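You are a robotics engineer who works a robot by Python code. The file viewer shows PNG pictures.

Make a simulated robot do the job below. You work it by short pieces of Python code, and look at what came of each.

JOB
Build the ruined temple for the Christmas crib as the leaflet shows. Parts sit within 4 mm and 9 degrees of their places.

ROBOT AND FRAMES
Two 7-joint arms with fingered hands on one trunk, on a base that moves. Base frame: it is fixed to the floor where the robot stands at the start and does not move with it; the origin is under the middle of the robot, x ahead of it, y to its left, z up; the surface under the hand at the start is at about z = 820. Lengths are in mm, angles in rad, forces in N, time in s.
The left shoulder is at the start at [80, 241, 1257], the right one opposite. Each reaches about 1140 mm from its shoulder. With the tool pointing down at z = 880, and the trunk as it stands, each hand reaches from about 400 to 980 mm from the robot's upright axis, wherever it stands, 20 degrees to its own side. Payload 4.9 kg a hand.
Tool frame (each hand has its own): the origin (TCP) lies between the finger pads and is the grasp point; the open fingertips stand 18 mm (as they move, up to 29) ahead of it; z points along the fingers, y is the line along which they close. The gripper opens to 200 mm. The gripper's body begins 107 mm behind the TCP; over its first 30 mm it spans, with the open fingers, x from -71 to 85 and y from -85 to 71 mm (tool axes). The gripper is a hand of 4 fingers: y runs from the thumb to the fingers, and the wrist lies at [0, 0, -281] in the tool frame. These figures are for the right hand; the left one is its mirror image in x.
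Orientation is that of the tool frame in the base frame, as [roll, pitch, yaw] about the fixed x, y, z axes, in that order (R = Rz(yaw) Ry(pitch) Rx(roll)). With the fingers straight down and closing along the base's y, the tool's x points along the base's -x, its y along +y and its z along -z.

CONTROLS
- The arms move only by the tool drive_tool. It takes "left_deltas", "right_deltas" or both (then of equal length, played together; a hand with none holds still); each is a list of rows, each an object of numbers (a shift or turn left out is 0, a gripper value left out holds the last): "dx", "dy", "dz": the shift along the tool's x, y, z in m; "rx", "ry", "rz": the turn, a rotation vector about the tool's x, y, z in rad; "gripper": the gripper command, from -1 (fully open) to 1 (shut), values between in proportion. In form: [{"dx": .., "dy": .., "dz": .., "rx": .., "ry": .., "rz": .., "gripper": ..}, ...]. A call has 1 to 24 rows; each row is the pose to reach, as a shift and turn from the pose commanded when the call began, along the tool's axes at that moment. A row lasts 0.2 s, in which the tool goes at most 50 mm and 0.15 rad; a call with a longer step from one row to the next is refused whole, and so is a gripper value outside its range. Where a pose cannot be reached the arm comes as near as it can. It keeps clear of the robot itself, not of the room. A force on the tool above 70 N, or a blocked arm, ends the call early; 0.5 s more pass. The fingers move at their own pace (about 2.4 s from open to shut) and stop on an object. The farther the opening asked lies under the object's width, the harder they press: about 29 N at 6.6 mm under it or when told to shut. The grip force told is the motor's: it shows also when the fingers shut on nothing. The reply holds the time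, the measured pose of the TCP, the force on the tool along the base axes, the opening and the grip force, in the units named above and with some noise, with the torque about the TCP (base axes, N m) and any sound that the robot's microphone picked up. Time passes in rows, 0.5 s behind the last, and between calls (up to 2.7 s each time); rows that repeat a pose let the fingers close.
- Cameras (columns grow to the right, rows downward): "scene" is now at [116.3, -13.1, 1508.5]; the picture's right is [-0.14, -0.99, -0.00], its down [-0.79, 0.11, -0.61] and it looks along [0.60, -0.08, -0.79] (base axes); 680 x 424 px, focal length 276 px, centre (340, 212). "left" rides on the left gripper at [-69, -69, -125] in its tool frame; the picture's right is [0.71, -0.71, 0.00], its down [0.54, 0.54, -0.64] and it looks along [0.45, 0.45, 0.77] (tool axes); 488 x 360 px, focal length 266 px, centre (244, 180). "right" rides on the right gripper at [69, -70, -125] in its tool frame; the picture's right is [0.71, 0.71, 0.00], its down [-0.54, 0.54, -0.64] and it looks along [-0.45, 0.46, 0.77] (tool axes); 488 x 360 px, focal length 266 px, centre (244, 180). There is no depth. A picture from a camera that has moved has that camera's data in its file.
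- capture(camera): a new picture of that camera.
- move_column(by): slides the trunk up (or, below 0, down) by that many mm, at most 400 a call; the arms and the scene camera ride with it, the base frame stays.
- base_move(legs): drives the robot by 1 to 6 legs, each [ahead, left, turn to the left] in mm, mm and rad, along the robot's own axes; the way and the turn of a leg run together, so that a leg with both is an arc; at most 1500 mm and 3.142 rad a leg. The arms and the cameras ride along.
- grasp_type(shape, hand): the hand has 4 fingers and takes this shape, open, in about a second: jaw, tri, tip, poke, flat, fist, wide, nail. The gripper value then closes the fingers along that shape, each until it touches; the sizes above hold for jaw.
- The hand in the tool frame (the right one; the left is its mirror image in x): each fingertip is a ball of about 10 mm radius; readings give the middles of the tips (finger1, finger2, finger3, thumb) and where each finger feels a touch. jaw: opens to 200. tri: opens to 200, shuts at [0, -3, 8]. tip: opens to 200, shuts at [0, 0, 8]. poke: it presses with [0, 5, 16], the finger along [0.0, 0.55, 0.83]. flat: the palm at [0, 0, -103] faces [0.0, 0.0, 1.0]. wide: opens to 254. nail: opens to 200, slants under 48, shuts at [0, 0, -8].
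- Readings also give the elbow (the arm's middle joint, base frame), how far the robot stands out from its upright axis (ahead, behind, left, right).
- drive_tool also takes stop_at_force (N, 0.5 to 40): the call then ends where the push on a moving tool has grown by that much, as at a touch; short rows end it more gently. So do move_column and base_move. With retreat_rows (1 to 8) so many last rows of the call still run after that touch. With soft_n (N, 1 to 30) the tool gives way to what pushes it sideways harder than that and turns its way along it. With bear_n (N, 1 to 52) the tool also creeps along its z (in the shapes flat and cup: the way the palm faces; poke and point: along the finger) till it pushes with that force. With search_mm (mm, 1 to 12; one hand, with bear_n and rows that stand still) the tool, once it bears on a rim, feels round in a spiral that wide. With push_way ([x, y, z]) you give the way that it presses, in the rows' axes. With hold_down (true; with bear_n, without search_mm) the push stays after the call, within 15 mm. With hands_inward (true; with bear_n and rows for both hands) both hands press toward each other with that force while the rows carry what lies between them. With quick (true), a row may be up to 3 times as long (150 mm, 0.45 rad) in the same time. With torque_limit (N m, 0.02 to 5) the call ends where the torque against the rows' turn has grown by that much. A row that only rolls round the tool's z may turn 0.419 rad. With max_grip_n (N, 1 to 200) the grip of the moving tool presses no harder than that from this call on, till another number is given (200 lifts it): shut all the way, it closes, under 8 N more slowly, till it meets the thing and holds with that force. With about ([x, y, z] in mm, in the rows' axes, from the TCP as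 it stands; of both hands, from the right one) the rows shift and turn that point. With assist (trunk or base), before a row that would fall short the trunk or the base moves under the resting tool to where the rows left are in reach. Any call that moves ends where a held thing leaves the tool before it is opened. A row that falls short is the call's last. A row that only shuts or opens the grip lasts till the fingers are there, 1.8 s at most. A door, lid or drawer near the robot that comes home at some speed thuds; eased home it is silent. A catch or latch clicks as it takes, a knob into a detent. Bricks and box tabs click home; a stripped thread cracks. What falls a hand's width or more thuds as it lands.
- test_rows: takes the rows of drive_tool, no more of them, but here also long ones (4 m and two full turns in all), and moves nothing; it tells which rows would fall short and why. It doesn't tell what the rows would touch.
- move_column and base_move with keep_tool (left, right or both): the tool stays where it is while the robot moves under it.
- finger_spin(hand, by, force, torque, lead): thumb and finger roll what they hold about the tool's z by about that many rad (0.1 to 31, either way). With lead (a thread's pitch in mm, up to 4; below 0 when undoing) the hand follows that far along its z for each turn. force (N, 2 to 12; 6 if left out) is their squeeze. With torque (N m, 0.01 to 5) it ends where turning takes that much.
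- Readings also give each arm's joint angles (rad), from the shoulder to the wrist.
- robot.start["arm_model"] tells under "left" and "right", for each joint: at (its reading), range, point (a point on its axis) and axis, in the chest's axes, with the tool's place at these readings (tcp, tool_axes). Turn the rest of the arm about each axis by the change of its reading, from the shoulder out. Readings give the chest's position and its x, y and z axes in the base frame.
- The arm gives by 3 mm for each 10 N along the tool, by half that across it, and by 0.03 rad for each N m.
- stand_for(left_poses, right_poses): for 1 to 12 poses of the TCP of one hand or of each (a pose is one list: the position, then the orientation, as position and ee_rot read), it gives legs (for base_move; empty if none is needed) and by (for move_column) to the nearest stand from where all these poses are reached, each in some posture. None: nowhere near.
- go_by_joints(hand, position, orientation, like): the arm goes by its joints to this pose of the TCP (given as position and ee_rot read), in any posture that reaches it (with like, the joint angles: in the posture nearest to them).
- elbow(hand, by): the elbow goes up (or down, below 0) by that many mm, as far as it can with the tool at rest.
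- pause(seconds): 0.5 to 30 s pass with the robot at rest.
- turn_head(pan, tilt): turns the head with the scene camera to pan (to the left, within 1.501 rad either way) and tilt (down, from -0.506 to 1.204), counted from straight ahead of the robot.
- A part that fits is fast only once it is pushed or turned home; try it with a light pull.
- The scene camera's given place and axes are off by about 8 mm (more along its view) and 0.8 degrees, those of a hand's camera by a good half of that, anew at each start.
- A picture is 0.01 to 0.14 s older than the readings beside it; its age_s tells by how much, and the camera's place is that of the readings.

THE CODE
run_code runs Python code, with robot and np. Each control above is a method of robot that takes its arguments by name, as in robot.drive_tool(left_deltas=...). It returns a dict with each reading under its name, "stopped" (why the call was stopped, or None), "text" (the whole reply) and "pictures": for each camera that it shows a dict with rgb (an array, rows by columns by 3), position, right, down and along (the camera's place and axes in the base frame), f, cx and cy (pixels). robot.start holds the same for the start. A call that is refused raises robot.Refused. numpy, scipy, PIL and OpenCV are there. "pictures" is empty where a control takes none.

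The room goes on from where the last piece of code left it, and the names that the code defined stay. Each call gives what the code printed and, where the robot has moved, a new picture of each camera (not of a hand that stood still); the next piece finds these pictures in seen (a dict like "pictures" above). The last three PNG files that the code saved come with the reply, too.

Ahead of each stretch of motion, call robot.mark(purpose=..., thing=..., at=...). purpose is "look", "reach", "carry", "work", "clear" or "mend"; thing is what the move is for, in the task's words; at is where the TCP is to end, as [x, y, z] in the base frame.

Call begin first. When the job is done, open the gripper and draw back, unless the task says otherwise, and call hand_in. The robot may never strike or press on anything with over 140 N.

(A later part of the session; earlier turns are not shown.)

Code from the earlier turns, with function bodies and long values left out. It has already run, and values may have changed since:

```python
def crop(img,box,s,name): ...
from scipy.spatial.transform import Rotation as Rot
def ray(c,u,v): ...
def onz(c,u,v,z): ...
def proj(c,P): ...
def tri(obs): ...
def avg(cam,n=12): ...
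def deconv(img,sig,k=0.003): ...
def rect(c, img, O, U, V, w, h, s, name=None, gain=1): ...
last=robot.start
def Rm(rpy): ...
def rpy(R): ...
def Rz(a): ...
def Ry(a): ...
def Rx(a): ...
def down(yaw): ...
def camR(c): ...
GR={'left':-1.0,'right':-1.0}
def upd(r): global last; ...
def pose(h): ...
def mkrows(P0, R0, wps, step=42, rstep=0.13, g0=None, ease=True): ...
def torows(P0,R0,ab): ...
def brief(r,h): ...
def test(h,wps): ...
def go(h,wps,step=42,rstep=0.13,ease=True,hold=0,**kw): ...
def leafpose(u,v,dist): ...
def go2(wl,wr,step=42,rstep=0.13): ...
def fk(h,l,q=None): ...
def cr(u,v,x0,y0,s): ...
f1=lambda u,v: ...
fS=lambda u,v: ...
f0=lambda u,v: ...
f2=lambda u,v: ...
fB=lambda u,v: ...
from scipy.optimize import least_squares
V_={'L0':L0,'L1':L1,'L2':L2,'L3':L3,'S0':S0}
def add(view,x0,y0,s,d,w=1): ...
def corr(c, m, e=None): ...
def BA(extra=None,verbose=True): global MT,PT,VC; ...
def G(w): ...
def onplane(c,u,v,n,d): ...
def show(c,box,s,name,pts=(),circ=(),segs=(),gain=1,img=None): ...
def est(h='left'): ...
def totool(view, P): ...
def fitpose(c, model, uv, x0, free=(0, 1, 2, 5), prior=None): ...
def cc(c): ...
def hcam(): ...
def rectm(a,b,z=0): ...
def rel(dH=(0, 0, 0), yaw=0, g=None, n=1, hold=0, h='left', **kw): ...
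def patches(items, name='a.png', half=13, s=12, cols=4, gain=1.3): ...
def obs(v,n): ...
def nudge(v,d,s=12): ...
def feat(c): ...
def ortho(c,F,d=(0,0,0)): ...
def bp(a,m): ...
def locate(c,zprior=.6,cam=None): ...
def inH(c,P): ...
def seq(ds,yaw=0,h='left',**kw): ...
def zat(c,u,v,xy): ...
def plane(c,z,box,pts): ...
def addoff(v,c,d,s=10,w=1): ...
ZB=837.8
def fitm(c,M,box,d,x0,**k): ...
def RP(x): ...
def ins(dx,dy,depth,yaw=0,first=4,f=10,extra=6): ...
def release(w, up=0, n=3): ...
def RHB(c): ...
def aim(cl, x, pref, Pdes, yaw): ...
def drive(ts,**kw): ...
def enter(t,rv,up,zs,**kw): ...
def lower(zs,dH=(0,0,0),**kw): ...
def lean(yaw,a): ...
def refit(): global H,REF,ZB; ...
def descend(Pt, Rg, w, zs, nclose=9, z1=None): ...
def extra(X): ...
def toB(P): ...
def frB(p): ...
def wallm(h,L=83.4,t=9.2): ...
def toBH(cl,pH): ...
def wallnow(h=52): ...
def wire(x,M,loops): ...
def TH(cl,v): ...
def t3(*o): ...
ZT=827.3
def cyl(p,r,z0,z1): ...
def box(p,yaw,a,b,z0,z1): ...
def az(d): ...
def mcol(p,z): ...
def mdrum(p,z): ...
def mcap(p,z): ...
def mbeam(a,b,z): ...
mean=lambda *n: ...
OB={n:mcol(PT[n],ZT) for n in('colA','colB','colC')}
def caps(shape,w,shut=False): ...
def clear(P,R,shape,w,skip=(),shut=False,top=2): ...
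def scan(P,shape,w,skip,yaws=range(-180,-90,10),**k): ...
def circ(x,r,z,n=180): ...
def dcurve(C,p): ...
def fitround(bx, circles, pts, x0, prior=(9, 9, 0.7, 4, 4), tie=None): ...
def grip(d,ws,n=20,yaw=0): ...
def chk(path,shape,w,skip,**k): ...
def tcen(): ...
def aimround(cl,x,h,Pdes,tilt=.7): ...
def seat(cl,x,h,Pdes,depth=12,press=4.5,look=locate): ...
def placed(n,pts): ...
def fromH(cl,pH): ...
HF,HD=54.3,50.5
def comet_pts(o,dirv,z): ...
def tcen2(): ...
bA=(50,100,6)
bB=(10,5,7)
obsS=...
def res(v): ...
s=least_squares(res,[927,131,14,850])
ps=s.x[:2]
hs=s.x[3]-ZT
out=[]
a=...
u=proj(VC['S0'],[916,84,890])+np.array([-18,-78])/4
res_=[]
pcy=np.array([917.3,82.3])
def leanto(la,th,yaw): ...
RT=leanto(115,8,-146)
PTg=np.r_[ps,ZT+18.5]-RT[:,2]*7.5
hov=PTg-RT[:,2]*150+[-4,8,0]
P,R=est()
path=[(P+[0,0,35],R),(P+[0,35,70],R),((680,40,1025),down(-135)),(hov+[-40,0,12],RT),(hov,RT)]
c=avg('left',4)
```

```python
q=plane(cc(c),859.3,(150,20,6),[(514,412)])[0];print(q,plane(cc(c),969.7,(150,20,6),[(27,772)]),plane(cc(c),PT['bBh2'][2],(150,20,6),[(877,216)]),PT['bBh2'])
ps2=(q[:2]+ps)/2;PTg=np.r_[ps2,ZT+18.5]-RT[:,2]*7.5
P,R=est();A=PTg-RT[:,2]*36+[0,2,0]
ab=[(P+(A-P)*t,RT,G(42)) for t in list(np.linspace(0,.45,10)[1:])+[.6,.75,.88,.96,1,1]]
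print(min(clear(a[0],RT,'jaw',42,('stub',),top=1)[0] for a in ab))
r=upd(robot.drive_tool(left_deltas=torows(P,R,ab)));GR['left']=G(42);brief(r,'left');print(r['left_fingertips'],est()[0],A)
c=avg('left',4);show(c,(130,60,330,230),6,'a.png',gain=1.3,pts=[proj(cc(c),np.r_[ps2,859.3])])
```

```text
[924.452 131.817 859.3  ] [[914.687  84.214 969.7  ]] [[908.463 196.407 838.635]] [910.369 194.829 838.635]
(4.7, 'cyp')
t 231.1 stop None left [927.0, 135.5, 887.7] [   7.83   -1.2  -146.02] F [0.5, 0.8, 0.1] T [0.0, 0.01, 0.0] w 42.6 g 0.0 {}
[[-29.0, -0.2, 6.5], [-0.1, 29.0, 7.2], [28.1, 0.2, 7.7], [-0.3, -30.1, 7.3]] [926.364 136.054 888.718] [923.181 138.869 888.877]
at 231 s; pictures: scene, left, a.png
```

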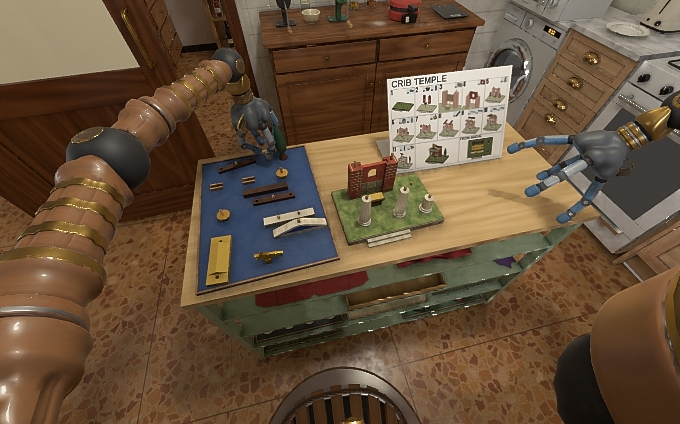

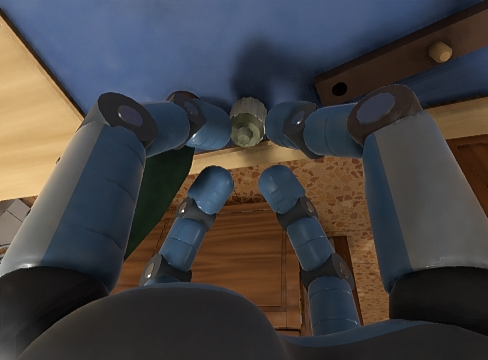

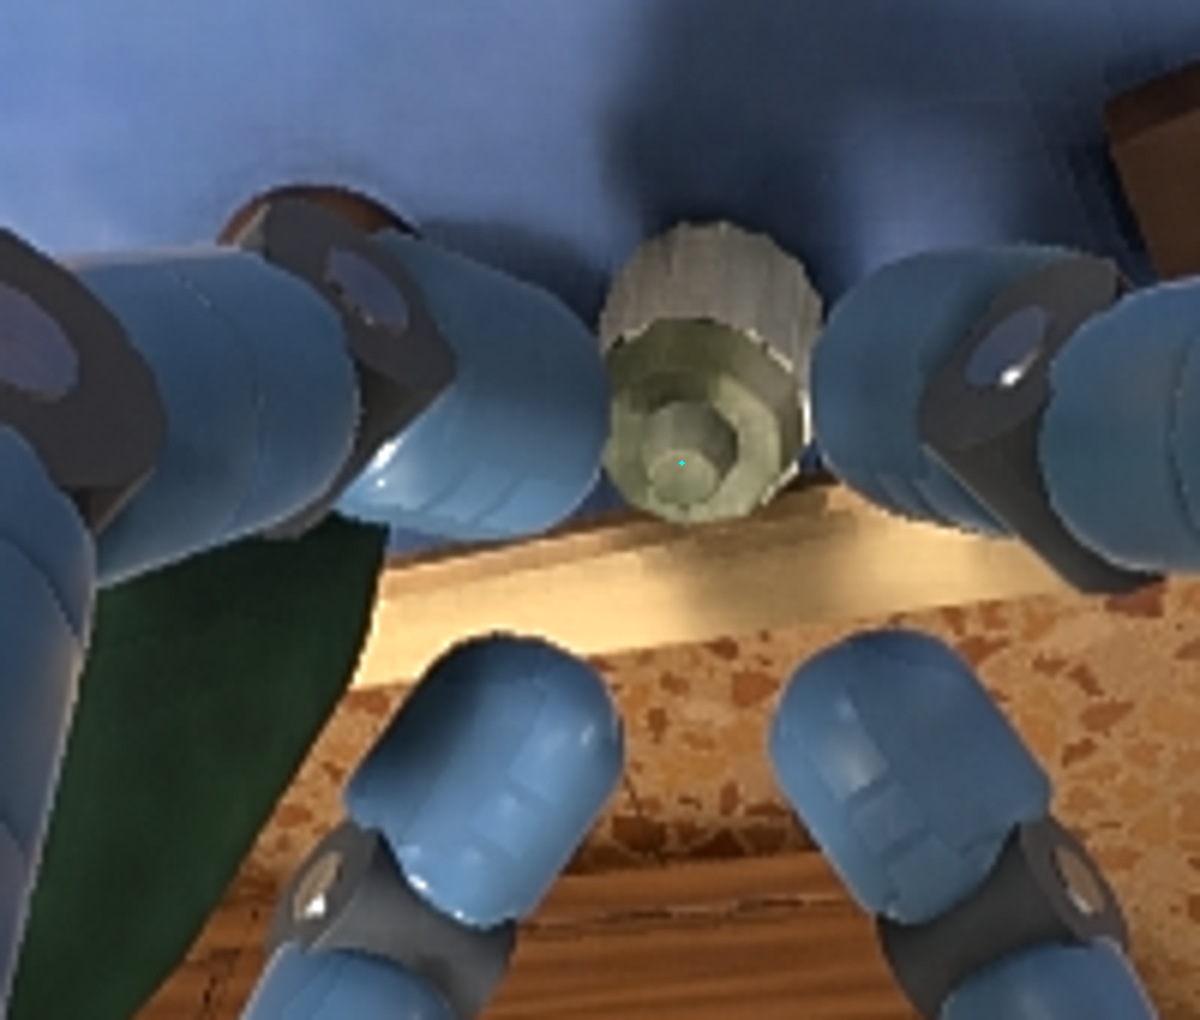

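```python
cl=cc(c);q=plane(cl,859.3,(130,60,6),[(680,477)])[0];print(q)
t=inH(cl,np.r_[q[:2],ZT+19])+[0,0,7.5];print(t)
r=drive([(t*[1,1,f],(0,0,0)) for f in(.3,.55,.8,.95,1,1)])
c=avg('left',4);cl=cc(c);print(inH(cl,np.r_[q[:2],ZT+19]));show(c,(170,80,320,210),6,'a.png',gain=1.5,pts=[proj(cl,q)])
```

```text
[927.614 130.78  859.3  ]
[  0.796   0.203 -36.247]
t 232.7 stop None left [928.6, 131.5, 853.4] [   7.83   -1.03 -145.91] F [0.5, 1.0, 3.9] T [0.09, -0.09, 0.0] w 43.8 g 0.1 {'left_touch': [None, None, [27.1, -6.2, 19.4], None]}
[ 2.27   1.191 -6.718]
at 233 s; pictures: scene, left, a.png
```

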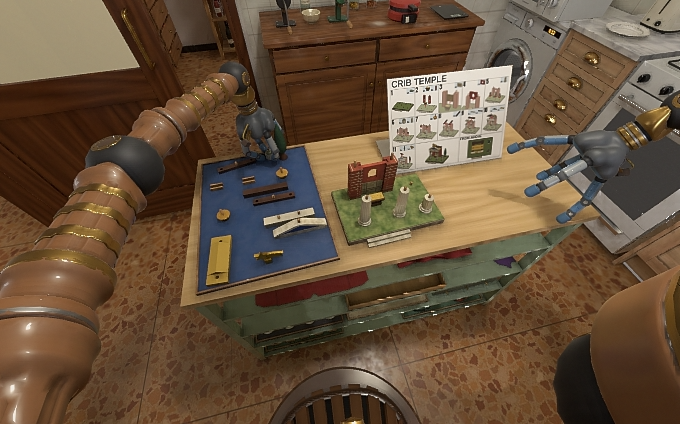

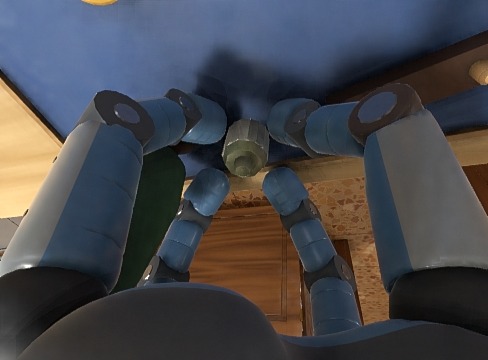

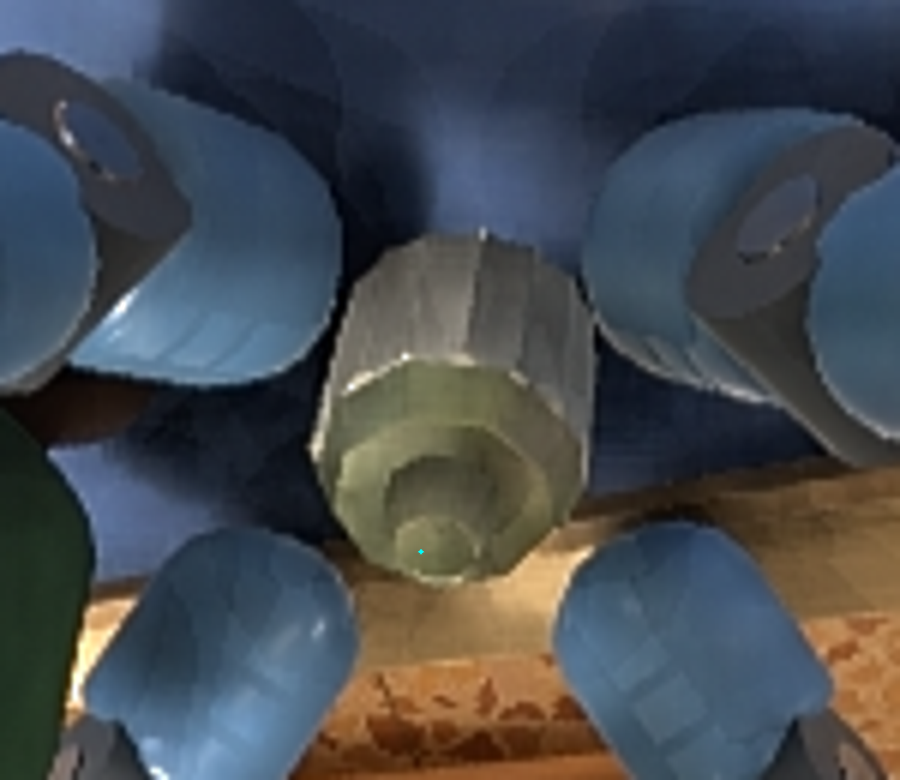

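```python
q=plane(cl,859.3,(170,80,6),[(435,546)])[0];t=inH(cl,np.r_[q[:2],ZT+19]);print(q,t)
d=(t[0],t[1])
r=seq([d+(2,G(42)),d+(2,G(37)),d+(1.5,G(34)),d+(0,G(33)),d+(-.5,G(33)),d+(-.5,1),d+(-.5,1)],max_grip_n=16)
c=avg('left',4);show(c,(190,90,300,200),7,'a.png',gain=1.5)
```

```text
[927.002 132.297 859.3  ] [ 1.928 -0.392 -6.496]
t 234.4 stop None left [926.0, 130.6, 852.6] [   7.83   -1.15 -146.08] F [0.0, -0.1, 2.8] T [0.01, -0.02, -0.05] w 38.4 g 16.5 {'left_mean force': [0.76, 0.28, 2.03], 'left_touch': [[-13.6, -0.9, 4.2], [1.0, 11.9, 2.9], [15.0, -0.5, 4.0], [0.5, -16.0, 6.3]], 'right_mean force': [0.6, 0.18, 0.2]}
at 234 s; pictures: scene, left, a.png
```

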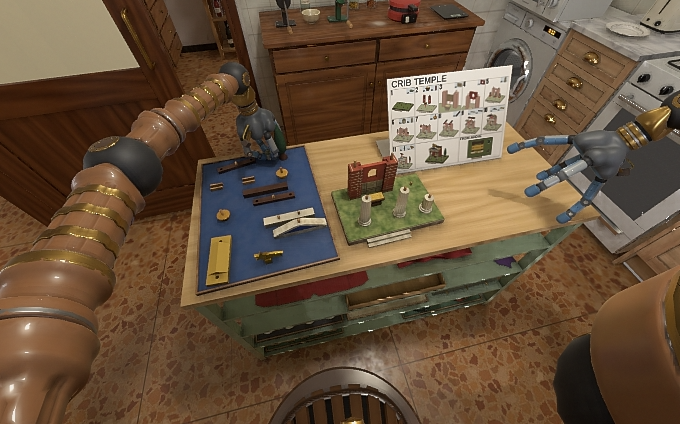

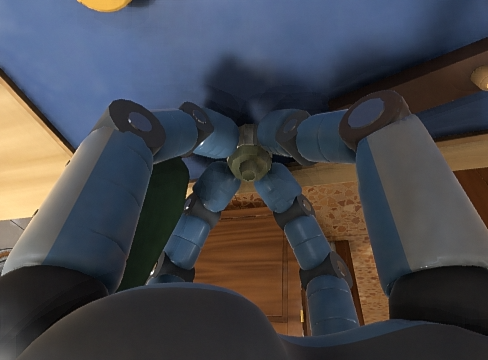

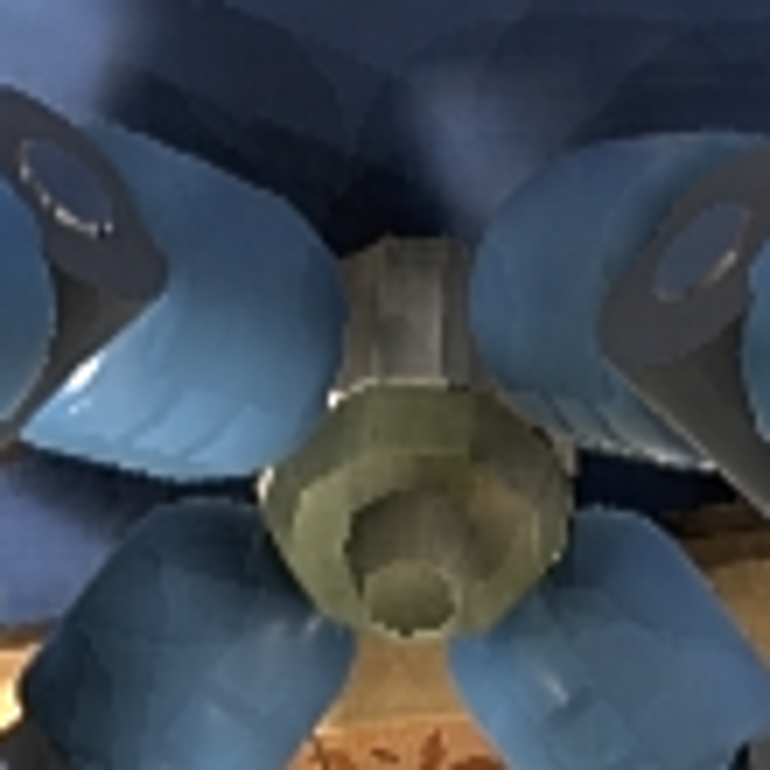

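```python
pg=PT['c3']+[0,0,HF-1]
print([(a,clear(np.r_[pg[:2],ZB+HF+25],Rz(a)@RT,'jaw',44,('colC*',),top=1)) for a in range(-30,41,10)])
Rg=Rz(10)@RT
robot.mark(purpose='carry',thing='broken column top',at=[float(pg[0]),float(pg[1]),ZB+HF+25])
P,R=est();e=-R[:,2]
path=[(P+e*40+[-1,3,0],R),(P+e*110+[-25,15,0],R),((800,120,1000),R),((570,-90,1025),Rg),((pg[0]-5,pg[1]+25,1005),Rg),((pg[0],pg[1],965),Rg),((pg[0],pg[1],942),Rg)]
chk(path,'jaw',28,('stub','cyp'));chk(path,'jaw',28,('stub',))
```

```text
[(-30, [(-12.0, 'drumA*')]), (-20, [(-8.0, 'drumA*')]), (-10, [(3.5, 'drumA*')]), (0, [(16.0, 'drumA*')]), (10, [(28.0, 'drumA*')]), (20, [(22.3, 'drumA*')]), (30, [(11.1, 'drumA*')]), (40, [(1.0, 'drumA*')])]
least room (13.6, 'beamB', [925.0, 132.0, 858.0])
least room (2.4, 'cyp', [925.0, 132.0, 858.0])
at 234 s; pictures: none, as the robot has not moved
```

```python
import inspect
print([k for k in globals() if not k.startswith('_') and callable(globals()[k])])
for p in path: print(np.round(p[0],1))
print(pose['left'] if isinstance(pose,dict) else pose)
print(GR)
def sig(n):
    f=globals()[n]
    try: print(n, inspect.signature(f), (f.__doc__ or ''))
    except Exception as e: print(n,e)
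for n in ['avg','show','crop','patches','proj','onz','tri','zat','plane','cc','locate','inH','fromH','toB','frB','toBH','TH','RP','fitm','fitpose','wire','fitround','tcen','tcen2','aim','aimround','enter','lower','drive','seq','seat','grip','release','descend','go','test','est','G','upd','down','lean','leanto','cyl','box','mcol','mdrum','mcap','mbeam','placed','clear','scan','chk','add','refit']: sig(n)
```

```text
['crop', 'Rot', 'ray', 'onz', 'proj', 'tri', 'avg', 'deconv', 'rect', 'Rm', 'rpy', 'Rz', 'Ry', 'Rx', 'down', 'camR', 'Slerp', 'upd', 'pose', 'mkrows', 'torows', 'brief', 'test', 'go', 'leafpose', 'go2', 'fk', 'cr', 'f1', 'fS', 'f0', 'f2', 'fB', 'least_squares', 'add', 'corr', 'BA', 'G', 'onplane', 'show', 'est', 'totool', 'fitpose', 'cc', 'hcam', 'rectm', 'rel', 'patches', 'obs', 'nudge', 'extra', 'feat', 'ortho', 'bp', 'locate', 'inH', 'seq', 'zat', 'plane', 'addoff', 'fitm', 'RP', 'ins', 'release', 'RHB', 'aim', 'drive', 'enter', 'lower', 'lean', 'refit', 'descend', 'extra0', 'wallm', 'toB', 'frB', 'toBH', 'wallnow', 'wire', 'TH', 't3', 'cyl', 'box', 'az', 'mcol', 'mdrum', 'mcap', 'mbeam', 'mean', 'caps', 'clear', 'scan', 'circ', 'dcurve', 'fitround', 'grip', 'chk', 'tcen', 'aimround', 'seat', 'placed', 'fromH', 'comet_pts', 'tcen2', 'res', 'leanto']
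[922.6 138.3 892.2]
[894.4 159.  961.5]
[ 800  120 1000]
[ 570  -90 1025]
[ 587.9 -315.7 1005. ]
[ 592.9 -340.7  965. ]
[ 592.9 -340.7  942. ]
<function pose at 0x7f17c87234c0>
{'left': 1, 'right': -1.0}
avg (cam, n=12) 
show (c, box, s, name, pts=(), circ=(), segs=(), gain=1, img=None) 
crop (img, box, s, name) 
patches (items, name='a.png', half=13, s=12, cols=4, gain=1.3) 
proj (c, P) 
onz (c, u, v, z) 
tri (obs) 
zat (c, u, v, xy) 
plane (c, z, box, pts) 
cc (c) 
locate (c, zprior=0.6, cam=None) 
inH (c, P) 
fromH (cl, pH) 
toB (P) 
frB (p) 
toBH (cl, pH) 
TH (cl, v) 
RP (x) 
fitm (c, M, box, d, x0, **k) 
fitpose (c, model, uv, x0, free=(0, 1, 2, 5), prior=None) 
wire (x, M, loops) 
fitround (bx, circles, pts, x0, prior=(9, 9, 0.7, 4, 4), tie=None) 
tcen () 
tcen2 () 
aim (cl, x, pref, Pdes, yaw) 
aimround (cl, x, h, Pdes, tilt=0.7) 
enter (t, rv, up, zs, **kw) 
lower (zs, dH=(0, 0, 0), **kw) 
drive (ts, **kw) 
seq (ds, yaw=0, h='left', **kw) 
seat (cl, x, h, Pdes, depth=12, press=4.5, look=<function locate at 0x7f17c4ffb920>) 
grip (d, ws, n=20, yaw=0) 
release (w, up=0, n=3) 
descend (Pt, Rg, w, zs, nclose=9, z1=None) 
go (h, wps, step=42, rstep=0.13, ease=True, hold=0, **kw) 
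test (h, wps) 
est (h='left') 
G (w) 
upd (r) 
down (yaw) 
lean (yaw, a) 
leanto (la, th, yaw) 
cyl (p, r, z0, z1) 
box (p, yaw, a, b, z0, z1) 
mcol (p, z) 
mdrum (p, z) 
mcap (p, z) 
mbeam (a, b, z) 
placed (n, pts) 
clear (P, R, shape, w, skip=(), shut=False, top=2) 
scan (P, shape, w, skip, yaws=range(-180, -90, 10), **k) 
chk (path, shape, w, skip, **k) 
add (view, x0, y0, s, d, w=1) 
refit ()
at 234 s; pictures: none, as the robot has not moved
```

```python
robot.mark(purpose='carry',thing='broken column top',at=[float(pg[0]),float(pg[1]),921.0])
r=go('left',path,step=40,hold=1)
print(r['text'] if isinstance(r,dict) else r)
c=avg('left',12)
cl=locate(c,1)
print(inH(cl,pg), est())
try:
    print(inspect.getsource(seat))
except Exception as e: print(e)
show(cl,(140,100,360,320),4,'a.png',pts=[pg])
```

```text
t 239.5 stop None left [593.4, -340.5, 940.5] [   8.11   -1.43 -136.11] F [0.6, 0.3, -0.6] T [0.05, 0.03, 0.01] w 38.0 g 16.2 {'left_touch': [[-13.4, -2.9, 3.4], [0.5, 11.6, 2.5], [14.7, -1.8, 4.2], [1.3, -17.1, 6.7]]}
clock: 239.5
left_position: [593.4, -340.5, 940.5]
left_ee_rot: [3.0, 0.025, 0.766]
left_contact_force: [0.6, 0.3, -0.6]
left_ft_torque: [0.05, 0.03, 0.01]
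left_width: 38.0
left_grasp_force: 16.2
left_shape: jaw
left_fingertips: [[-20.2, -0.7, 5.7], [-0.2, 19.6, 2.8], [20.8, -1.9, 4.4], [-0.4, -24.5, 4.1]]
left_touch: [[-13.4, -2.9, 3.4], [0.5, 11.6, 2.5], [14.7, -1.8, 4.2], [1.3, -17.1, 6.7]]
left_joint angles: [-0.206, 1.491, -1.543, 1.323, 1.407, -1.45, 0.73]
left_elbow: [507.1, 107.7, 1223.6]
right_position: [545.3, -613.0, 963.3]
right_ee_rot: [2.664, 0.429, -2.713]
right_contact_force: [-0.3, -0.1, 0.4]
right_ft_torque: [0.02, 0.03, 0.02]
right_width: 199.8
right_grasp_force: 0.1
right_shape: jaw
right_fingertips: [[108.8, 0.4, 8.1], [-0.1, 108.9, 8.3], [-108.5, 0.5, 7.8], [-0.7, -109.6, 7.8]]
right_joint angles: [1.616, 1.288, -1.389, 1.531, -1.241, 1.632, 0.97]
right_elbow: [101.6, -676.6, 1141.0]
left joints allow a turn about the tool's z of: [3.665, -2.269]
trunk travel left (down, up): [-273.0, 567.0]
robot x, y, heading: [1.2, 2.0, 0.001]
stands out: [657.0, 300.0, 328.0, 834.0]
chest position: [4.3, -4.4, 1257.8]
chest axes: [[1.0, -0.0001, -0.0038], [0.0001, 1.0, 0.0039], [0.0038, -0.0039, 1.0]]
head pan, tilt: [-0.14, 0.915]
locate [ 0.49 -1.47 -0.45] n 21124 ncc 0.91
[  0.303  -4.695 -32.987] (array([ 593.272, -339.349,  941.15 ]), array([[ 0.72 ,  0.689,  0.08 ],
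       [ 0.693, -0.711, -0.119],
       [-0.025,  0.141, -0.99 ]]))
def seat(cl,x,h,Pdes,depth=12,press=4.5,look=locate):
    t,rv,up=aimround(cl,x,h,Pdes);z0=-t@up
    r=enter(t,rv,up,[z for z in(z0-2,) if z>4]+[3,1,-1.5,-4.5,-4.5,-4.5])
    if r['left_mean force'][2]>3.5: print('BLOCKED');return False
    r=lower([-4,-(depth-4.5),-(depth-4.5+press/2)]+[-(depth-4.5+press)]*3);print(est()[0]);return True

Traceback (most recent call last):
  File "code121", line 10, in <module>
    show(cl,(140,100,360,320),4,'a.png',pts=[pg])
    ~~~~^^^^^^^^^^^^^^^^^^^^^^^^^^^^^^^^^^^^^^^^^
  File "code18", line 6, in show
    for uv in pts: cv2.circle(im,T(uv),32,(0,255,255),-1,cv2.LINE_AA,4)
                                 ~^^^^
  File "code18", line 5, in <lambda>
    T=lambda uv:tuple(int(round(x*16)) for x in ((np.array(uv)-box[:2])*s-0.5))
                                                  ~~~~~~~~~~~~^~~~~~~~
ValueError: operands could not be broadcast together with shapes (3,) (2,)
at 239 s; pictures: scene, left
```

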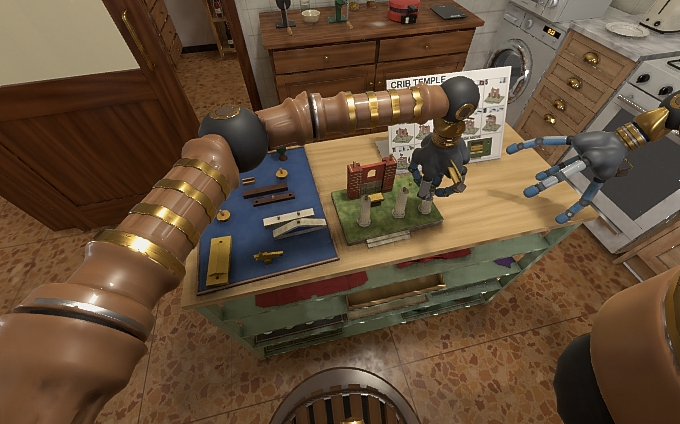

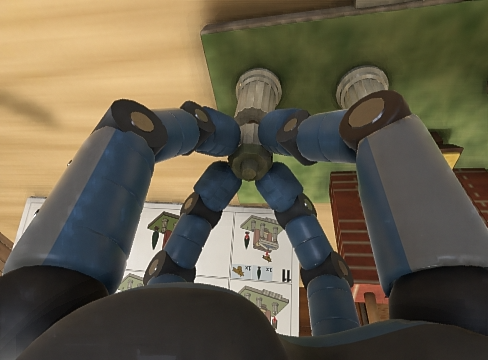

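```python
show(cl,(200,50,310,200),7,'a.png',pts=[proj(cl,pg)],gain=1.4)
```

```text
at 239 s; pictures: a.png
```

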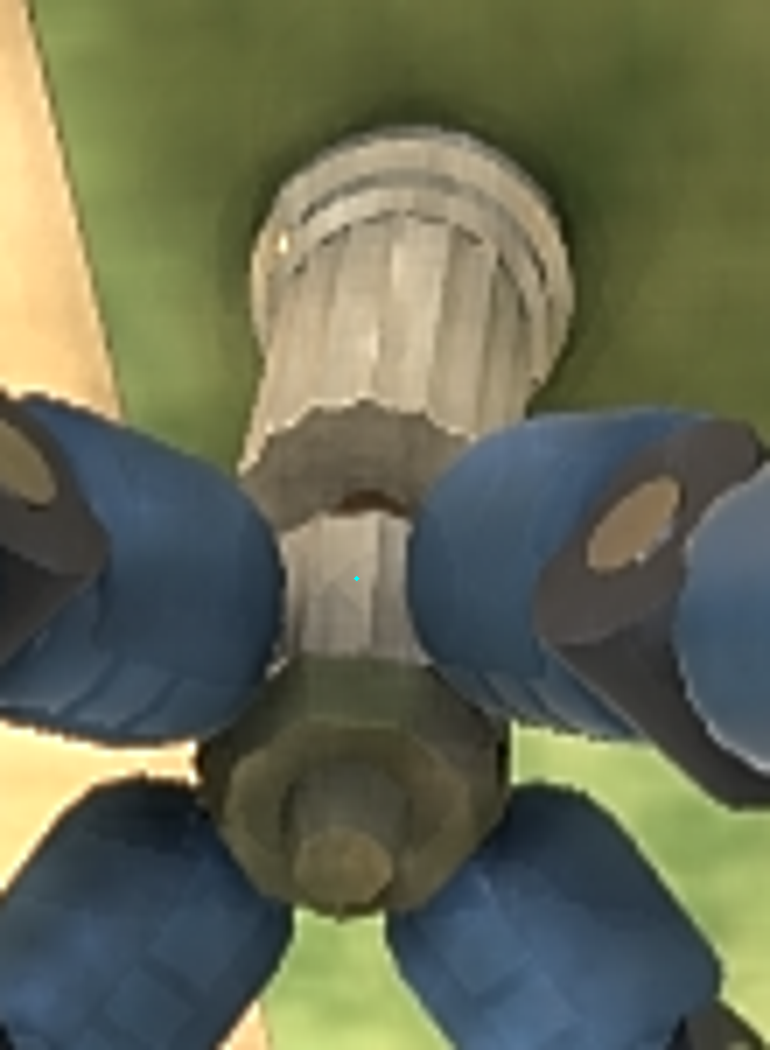

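```python
bx=(200,50,7)
up=RHB(cl)@[0,0,1.];rl=-np.degrees(np.arcsin(up[1]));pi_=np.degrees(np.arctan2(up[0],up[2]));print(up,rl,pi_)
T=np.array(last['left_touch']);print(T)
x=fitround(bx,[(14.1,0,[(330,518),(375,514),(408,519)]),(14.1,21.6,[(325,657),(378,657),(415,665)])],[(32,(343,866))],[0,-3,-25,rl,pi_],prior=(9,9,2,2,2))
zt=inH(cl,pg)[2]-11
ftc=inH(cl,pg-[0,0,11])
xt=fitround(bx,[(14.3,0,[(360,401),(310,411),(410,411),(268,440),(455,438),(243,475)])],[],[ftc[0],ftc[1],ftc[2],rl,pi_],prior=(9,9,.01,.01,.01));print(ftc)
show(cl,(200,50,310,200),7,'a.png',gain=1.4,segs=[circ(x,14.1,0),circ(x,14.1,21.6),circ(x,4,32),circ(x,14.1,25),circ(xt,14.3,0),circ(xt,4,0),circ(xt,4,11)])
```

```text
[0.026 0.143 0.989] -8.222764485825559 1.4932339947982136
[[-13.4  -2.9   3.4]
 [  0.5  11.6   2.5]
 [ 14.7  -1.8   4.2]
 [  1.3 -17.1   6.7]]
fit [ -2.6   -4.21 -25.08  -7.44   1.38   0.  ] res [ 0.1  0.  -0.1 -0.2  0.   0.2  0.1  0. ]
fit [ -1.06  -5.4  -43.87  -8.22   1.49   0.  ] res [ 0.4  0.3  0.  -0.2 -0.5 -0.3]
[  0.019  -6.268 -43.87 ]
at 239 s; pictures: a.png
```

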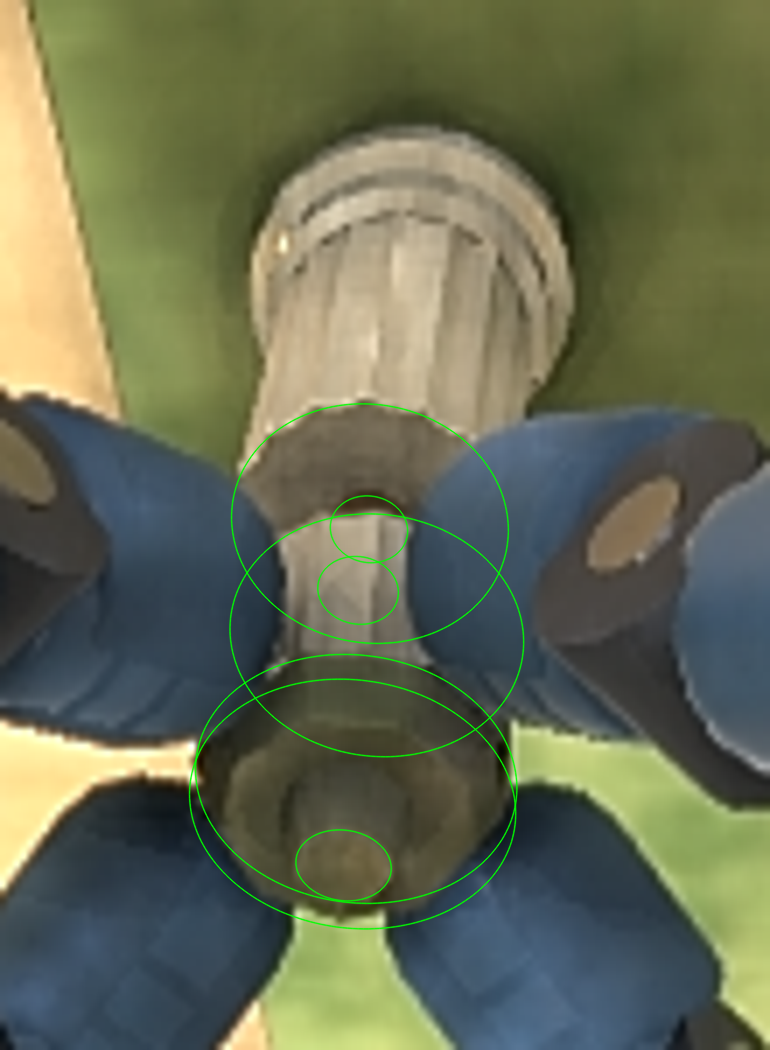

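```python
x=fitround(bx,[(14.1,0,[(330,518),(375,514),(408,519)]),(14.1,21.6,[(325,657),(378,657),(415,665)])],[(32,(343,866))],[0,-3,-25,rl,pi_],prior=(9,9,1.5,2,2),tie=tcen())
pt=fromH(cl,xt[:3]+up*11);print(pt-pg);pt=(pt+pg)/2
robot.mark(purpose='work',thing='broken top onto the lone column foot',at=[float(pg[0]),float(pg[1]),ZB+HF+24])
ok=seat(cl,x,0,pt,depth=11,press=3.5)
c=avg('left',6);cl=locate(c,1);print(inH(cl,pg-[0,0,11]),x[:3]);show(c,(200,50,310,200),6,'a.png',gain=1.4)
```

```text
fit [ -1.74  -4.71 -23.12  -6.77   1.62   0.  ] res [-0.  -0.  -0.1 -0.4 -0.1  0.1 -0.   0.3 -0.4  0.2]
[1.37  0.132 0.096]
shift [ 1.46  0.86 -9.96] turn [-1.02 -0.09  0.04]
t 241.1 stop None left [593.1, -341.1, 927.7] [   7.25   -1.38 -136.17] F [-0.2, -0.7, -0.2] T [0.0, -0.01, -0.02] w 38.0 g 16.2 {'left_mean force': [-0.01, 0.42, -0.52], 'left_touch': [[-12.5, -2.4, 4.7], [1.4, 12.1, 3.6], [14.4, -2.0, 3.6], [1.4, -17.2, 5.8]], 'right_mean force': [-0.13, -0.52, 0.16]}
t 242.3 stop None left [593.0, -342.5, 920.7] [   7.25   -1.38 -136.17] F [0.5, 1.0, 10.9] T [0.11, 0.04, -0.01] w 38.0 g 16.1 {'left_mean force': [0.26, 0.66, 11.14], 'left_touch': [[-12.5, -2.5, 3.8], [1.4, 12.1, 3.3], [15.5, -1.3, 4.1], [0.5, -16.1, 5.5]], 'right_mean force': [0.34, 0.2, -0.29]}
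[ 592.499 -342.153  921.795]
locate [ 1.   -1.7  -0.73] n 20178 ncc 0.92
[ -2.549  -4.915 -24.341] [ -1.736  -4.714 -23.117]
at 242 s; pictures: scene, left, a.png
```

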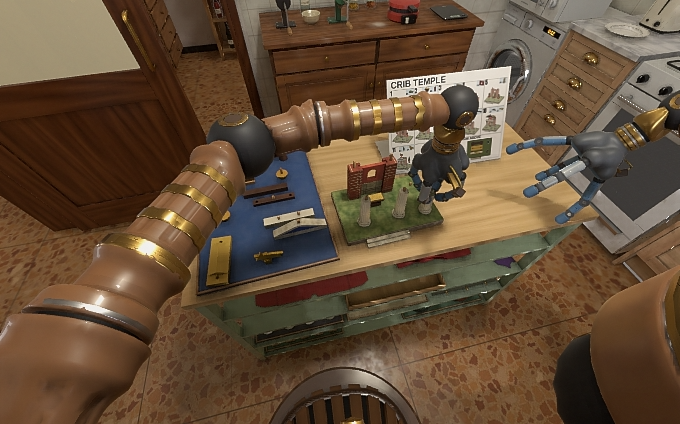

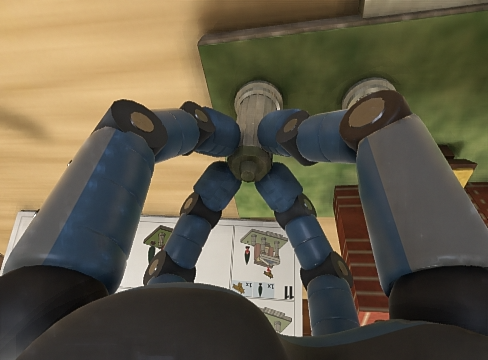

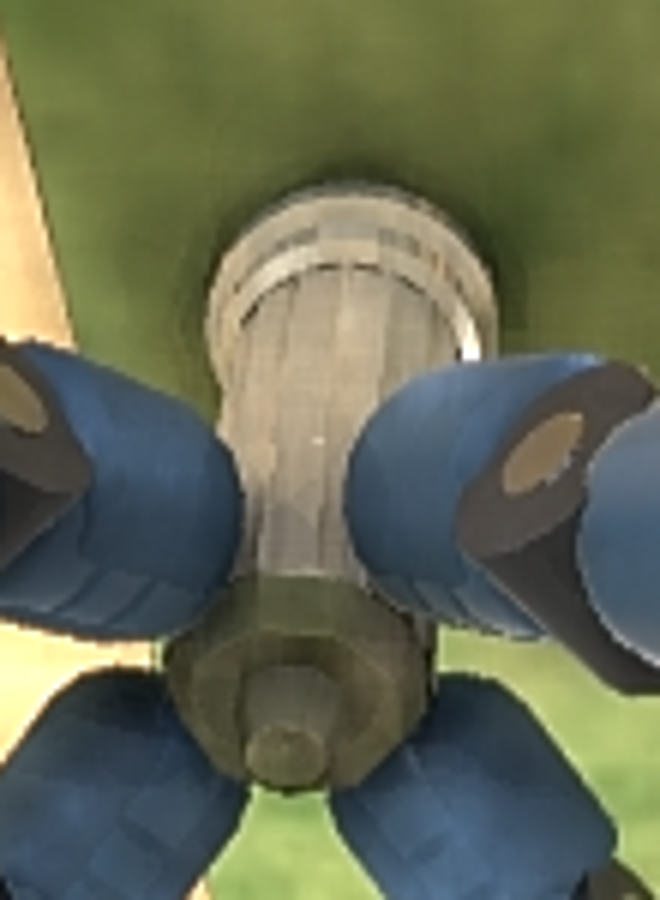

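```python
it=[]
for k,v in V_.items():
    if not k.startswith('L'): continue
    cv=VC.get(k) or cc(v)
    for n in('capA','capB'):
        P_=PT[n]-[0,0,22];d=P_-cv['position']
        if d@cv['along']<20: continue
        u=proj(cv,P_)
        if 10<u[0]<478 and 10<u[1]<350: it.append((np.linalg.norm(d),'%s %s %.0f'%(k,n,np.linalg.norm(d)),v['img'],u[0],u[1]))
it.sort(key=lambda e:e[0]);print([e[1] for e in it])
patches([e[1:] for e in it[:12]],'a.png',half=34,s=5,cols=4,gain=1.3)
cs_=avg('scene',12);show(cs_,(190,130,350,300),6,'b.png',gain=1.3,pts=[proj(corr(cs_,MT['S']),PT[k]) for k in('capA','capB','bAp','bBp','ped','arp1','arp2','roof1','roof2')])
```

```text
['L6 capB 175', 'L14 capB 224', 'L4 capB 229', 'L5 capB 251', 'L12 capB 276', 'L14 capA 301', 'L16 capB 309', 'L3 capB 324', 'L6 capA 329', 'L13 capB 329', 'L4 capA 357', 'L5 capA 375', 'L15 capB 382', 'L17 capA 399', 'L12 capA 403', 'L15 capA 427', 'L16 capA 431', 'L1 capA 441', 'L3 capA 444', 'L1 capB 449', 'L13 capA 467', 'L8 capA 492', 'L2 capA 517']
at 242 s; pictures: a.png, b.png
```

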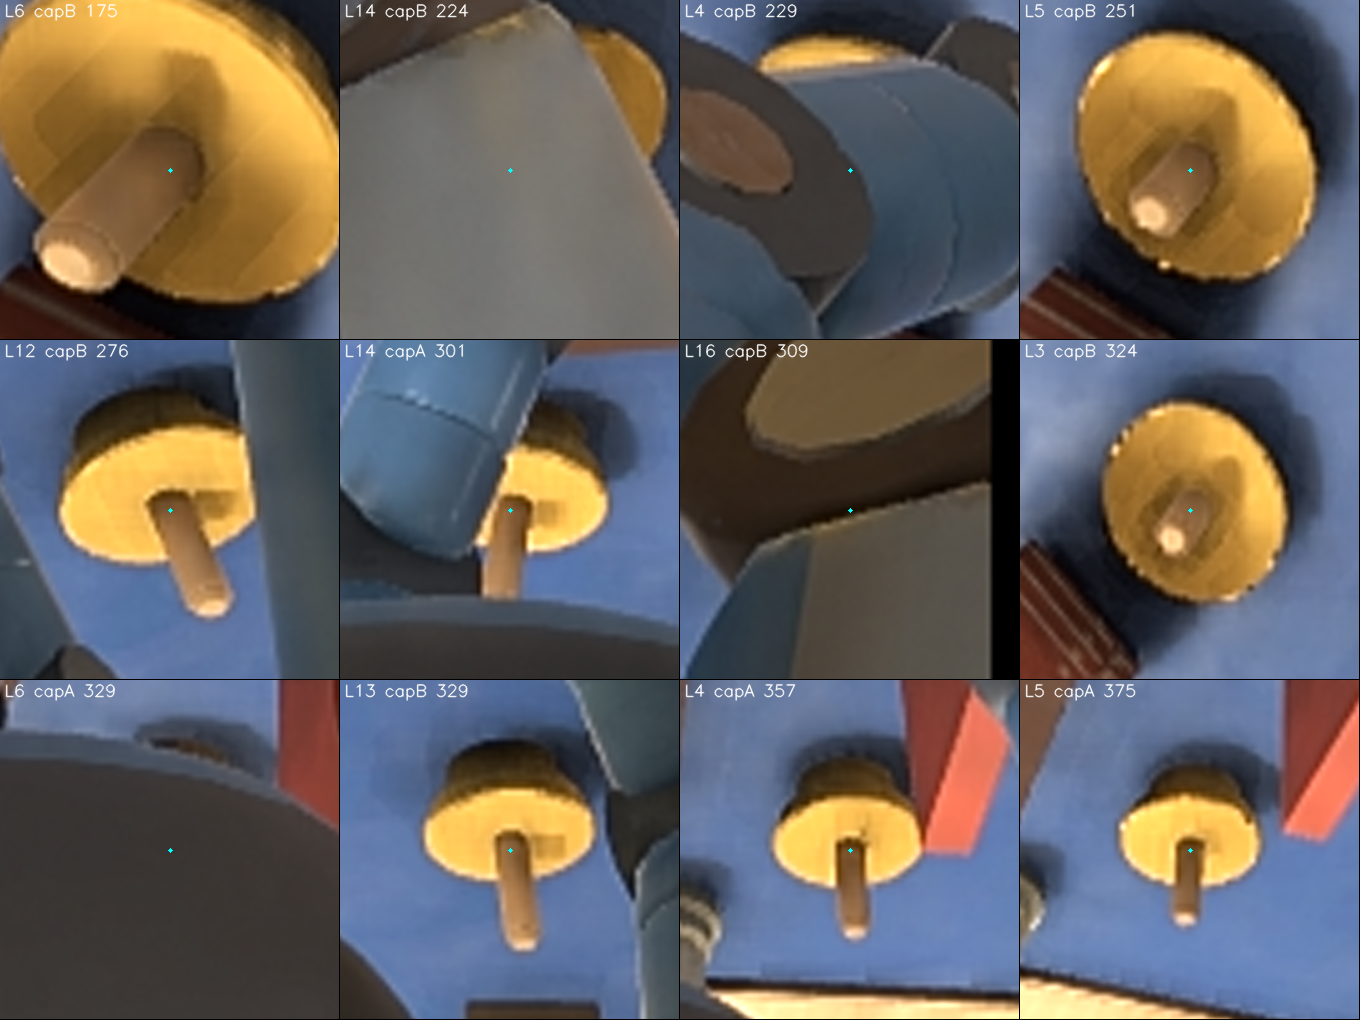

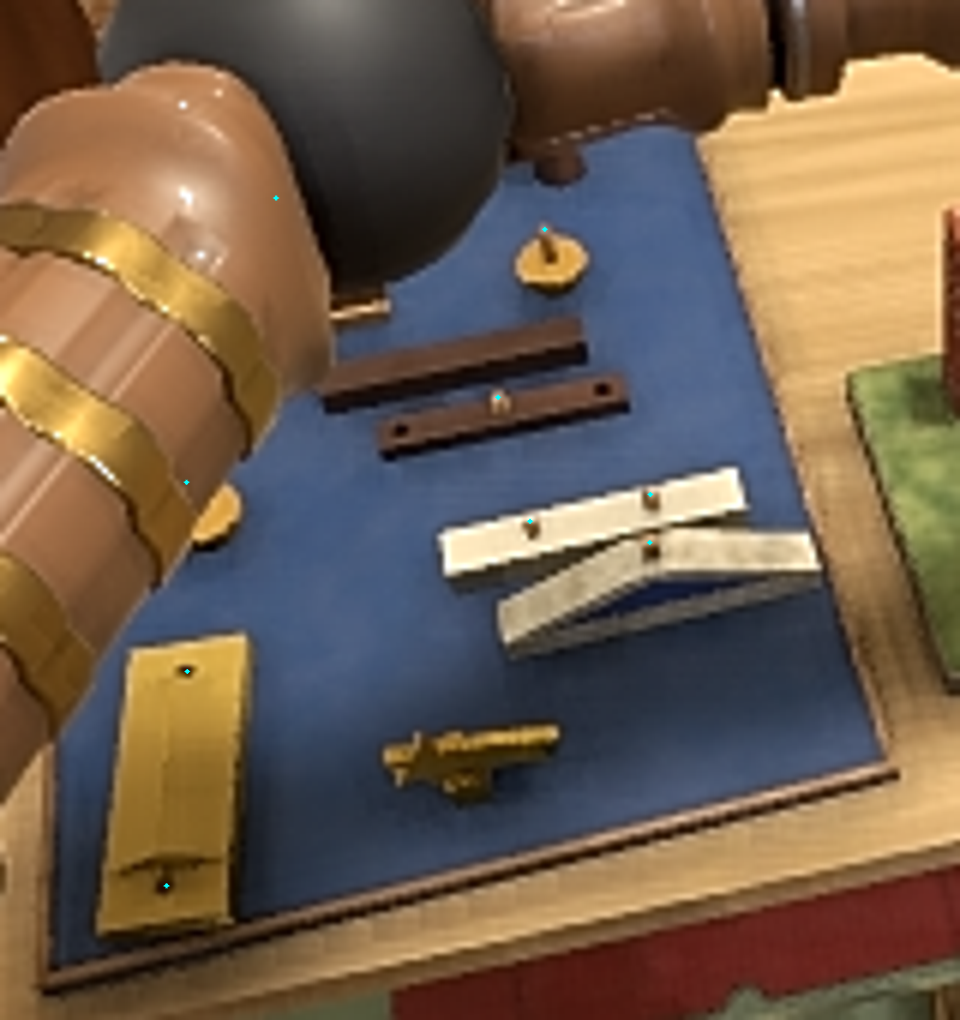

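```python
placed('stub',np.vstack([cyl(PT['c3'],14,ZB+HF,ZB+HF+25),cyl(PT['c3'],5,ZB+HF,ZB+HF+33)]))
for n in('capA','capB'):
    print(n);scan([*PT[n][:2],ZT+21.5],'jaw',52,(n,),yaws=range(-190,-90,8))
for n,s_ in(('c1','drumB*'),('c2','drumA*')):
    print(n,OB[s_][:,:2].mean(0));scan([*PT[n][:2],ZB+126],'jaw',56,('drumA*','drumB*'),yaws=range(-170,-95,10))
for n in OB: print(n,OB[n].min(0).round(),OB[n].max(0).round())
c6=VC['L6'];u=proj(c6,PT['capB']-[0,0,24]);print(u)
a=np.linspace(0,2*np.pi,73)
def ring(c,p,r,z): return proj(c,np.c_[p[0]+r*np.cos(a),p[1]+r*np.sin(a),a*0+z])
for k,nm in(('L6','a.png'),('L12','b.png')):
    cv=VC.get(k) or cc(V_[k]);u=proj(cv,PT['capB']-[0,0,24]).round().astype(int);p=PT['capB']
    show(V_[k],(u[0]-50,u[1]-50,u[0]+50,u[1]+50),8,nm,gain=1.6,segs=[ring(cv,p,19.5,ZT+17),ring(cv,p,13.5,ZT),ring(cv,p,4,ZT+17),ring(cv,p,4,ZT+39.5)])
```

```text
capA
[(-190, (-6.9, 'rear')), (-182, (-8.8, 'cyp')), (-174, (-8.3, 'rear')), (-166, (-8.1, 'rear')), (-158, (-6.8, 'rear')), (-150, (-2.0, 'rear')), (-142, (3.7, 'rear')), (-134, (5.0, 'rear')), (-126, (0.9, 'rear')), (-118, (-2.3, 'rear')), (-110, (-4.7, 'rear')), (-102, (-6.6, 'rear')), (-94, (-8.7, 'cyp'))]
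capB
[(-190, (17.7, 'roof')), (-182, (16.9, 'roof')), (-174, (17.0, 'roof')), (-166, (17.8, 'roof')), (-158, (19.5, 'roof')), (-150, (22.1, 'roof')), (-142, (26.2, 'roof')), (-134, (23.8, 'rear')), (-126, (23.1, 'rear')), (-118, (22.6, 'roof')), (-110, (19.8, 'roof')), (-102, (18.0, 'roof')), (-94, (17.1, 'roof'))]
c1 [ 576.216 -148.42 ]
[(-170, (23.4, 'pierL')), (-160, (25.3, 'pierL')), (-150, (28.9, 'pierL')), (-140, (35.6, 'pierL')), (-130, (44.0, 'pierL')), (-120, (36.9, 'pierL')), (-110, (30.0, 'pierL')), (-100, (26.0, 'pierL'))]
c2 [ 588.565 -257.803]
[(-170, (23.7, 'pierR')), (-160, (25.6, 'pierR')), (-150, (28.7, 'pierR')), (-140, (34.9, 'pierR')), (-130, (43.0, 'pierR')), (-120, (38.3, 'pierR')), (-110, (31.0, 'pierR')), (-100, (26.3, 'pierR'))]
capA [801.  69. 835.] [839. 107. 868.]
capB [648. 248. 835.] [686. 286. 868.]
beamA [699.  51. 827.] [733. 183. 849.]
beamB [864. 181. 827.] [923. 311. 849.]
rear [736.  70. 827.] [775. 216. 843.]
arch [606.  -6. 827.] [651. 147. 856.]
ped [564. -36. 827.] [609. 118. 879.]
roof [446. 236. 827.] [591. 294. 849.]
comet [488.  88. 827.] [512. 162. 882.]
cyp [897.  62. 827.] [937. 102. 970.]
holders [786. 182. 827.] [823. 325. 839.]
pierL [ 665. -157.  843.] [ 700. -119.  990.]
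pierR [ 677. -263.  843.] [ 713. -225.  990.]
wall [ 679. -233.  843.] [ 698. -149.  960.]
manger [ 622. -222.  843.] [ 656. -171.  875.]
leaflet [ 773. -697.  833.] [ 939. -272. 1093.]
colC* [ 574. -360.  843.] [ 612. -322.  907.]
colB* [ 570. -277.  843.] [ 608. -239.  907.]
colA* [ 557. -167.  843.] [ 595. -130.  907.]
drumA* [ 575. -271.  897.] [ 602. -244.  958.]
drumB* [ 563. -162.  897.] [ 590. -135.  958.]
stub* [ 579. -355.  897.] [ 607. -327.  930.]
Traceback (most recent call last):
  File "code128", line 7, in <module>
    c6=VC['L6'];u=proj(c6,PT['capB']-[0,0,24]);print(u)
       ~~^^^^^^
KeyError: 'L6'
at 242 s; pictures: none, as the robot has not moved
```

```python
a_=np.linspace(0,2*np.pi,73)
def ring(c,p,r,z): return proj(c,np.c_[p[0]+r*np.cos(a_),p[1]+r*np.sin(a_),a_*0+z])
for k,nm in(('L6','a.png'),('L12','b.png'),('L13','c.png')):
    cv=VC.get(k) or cc(V_[k]);u=proj(cv,PT['capB']-[0,0,24]).round().astype(int);p=PT['capB']
    show(V_[k],(u[0]-45,u[1]-45,u[0]+45,u[1]+45),8,nm,gain=1.7,segs=[ring(cv,p,19.5,ZT+17),ring(cv,p,13.5,ZT),ring(cv,p,4,ZT+17),ring(cv,p,4,ZT+39.5)])
```

```text
at 242 s; pictures: a.png, b.png, c.png
```

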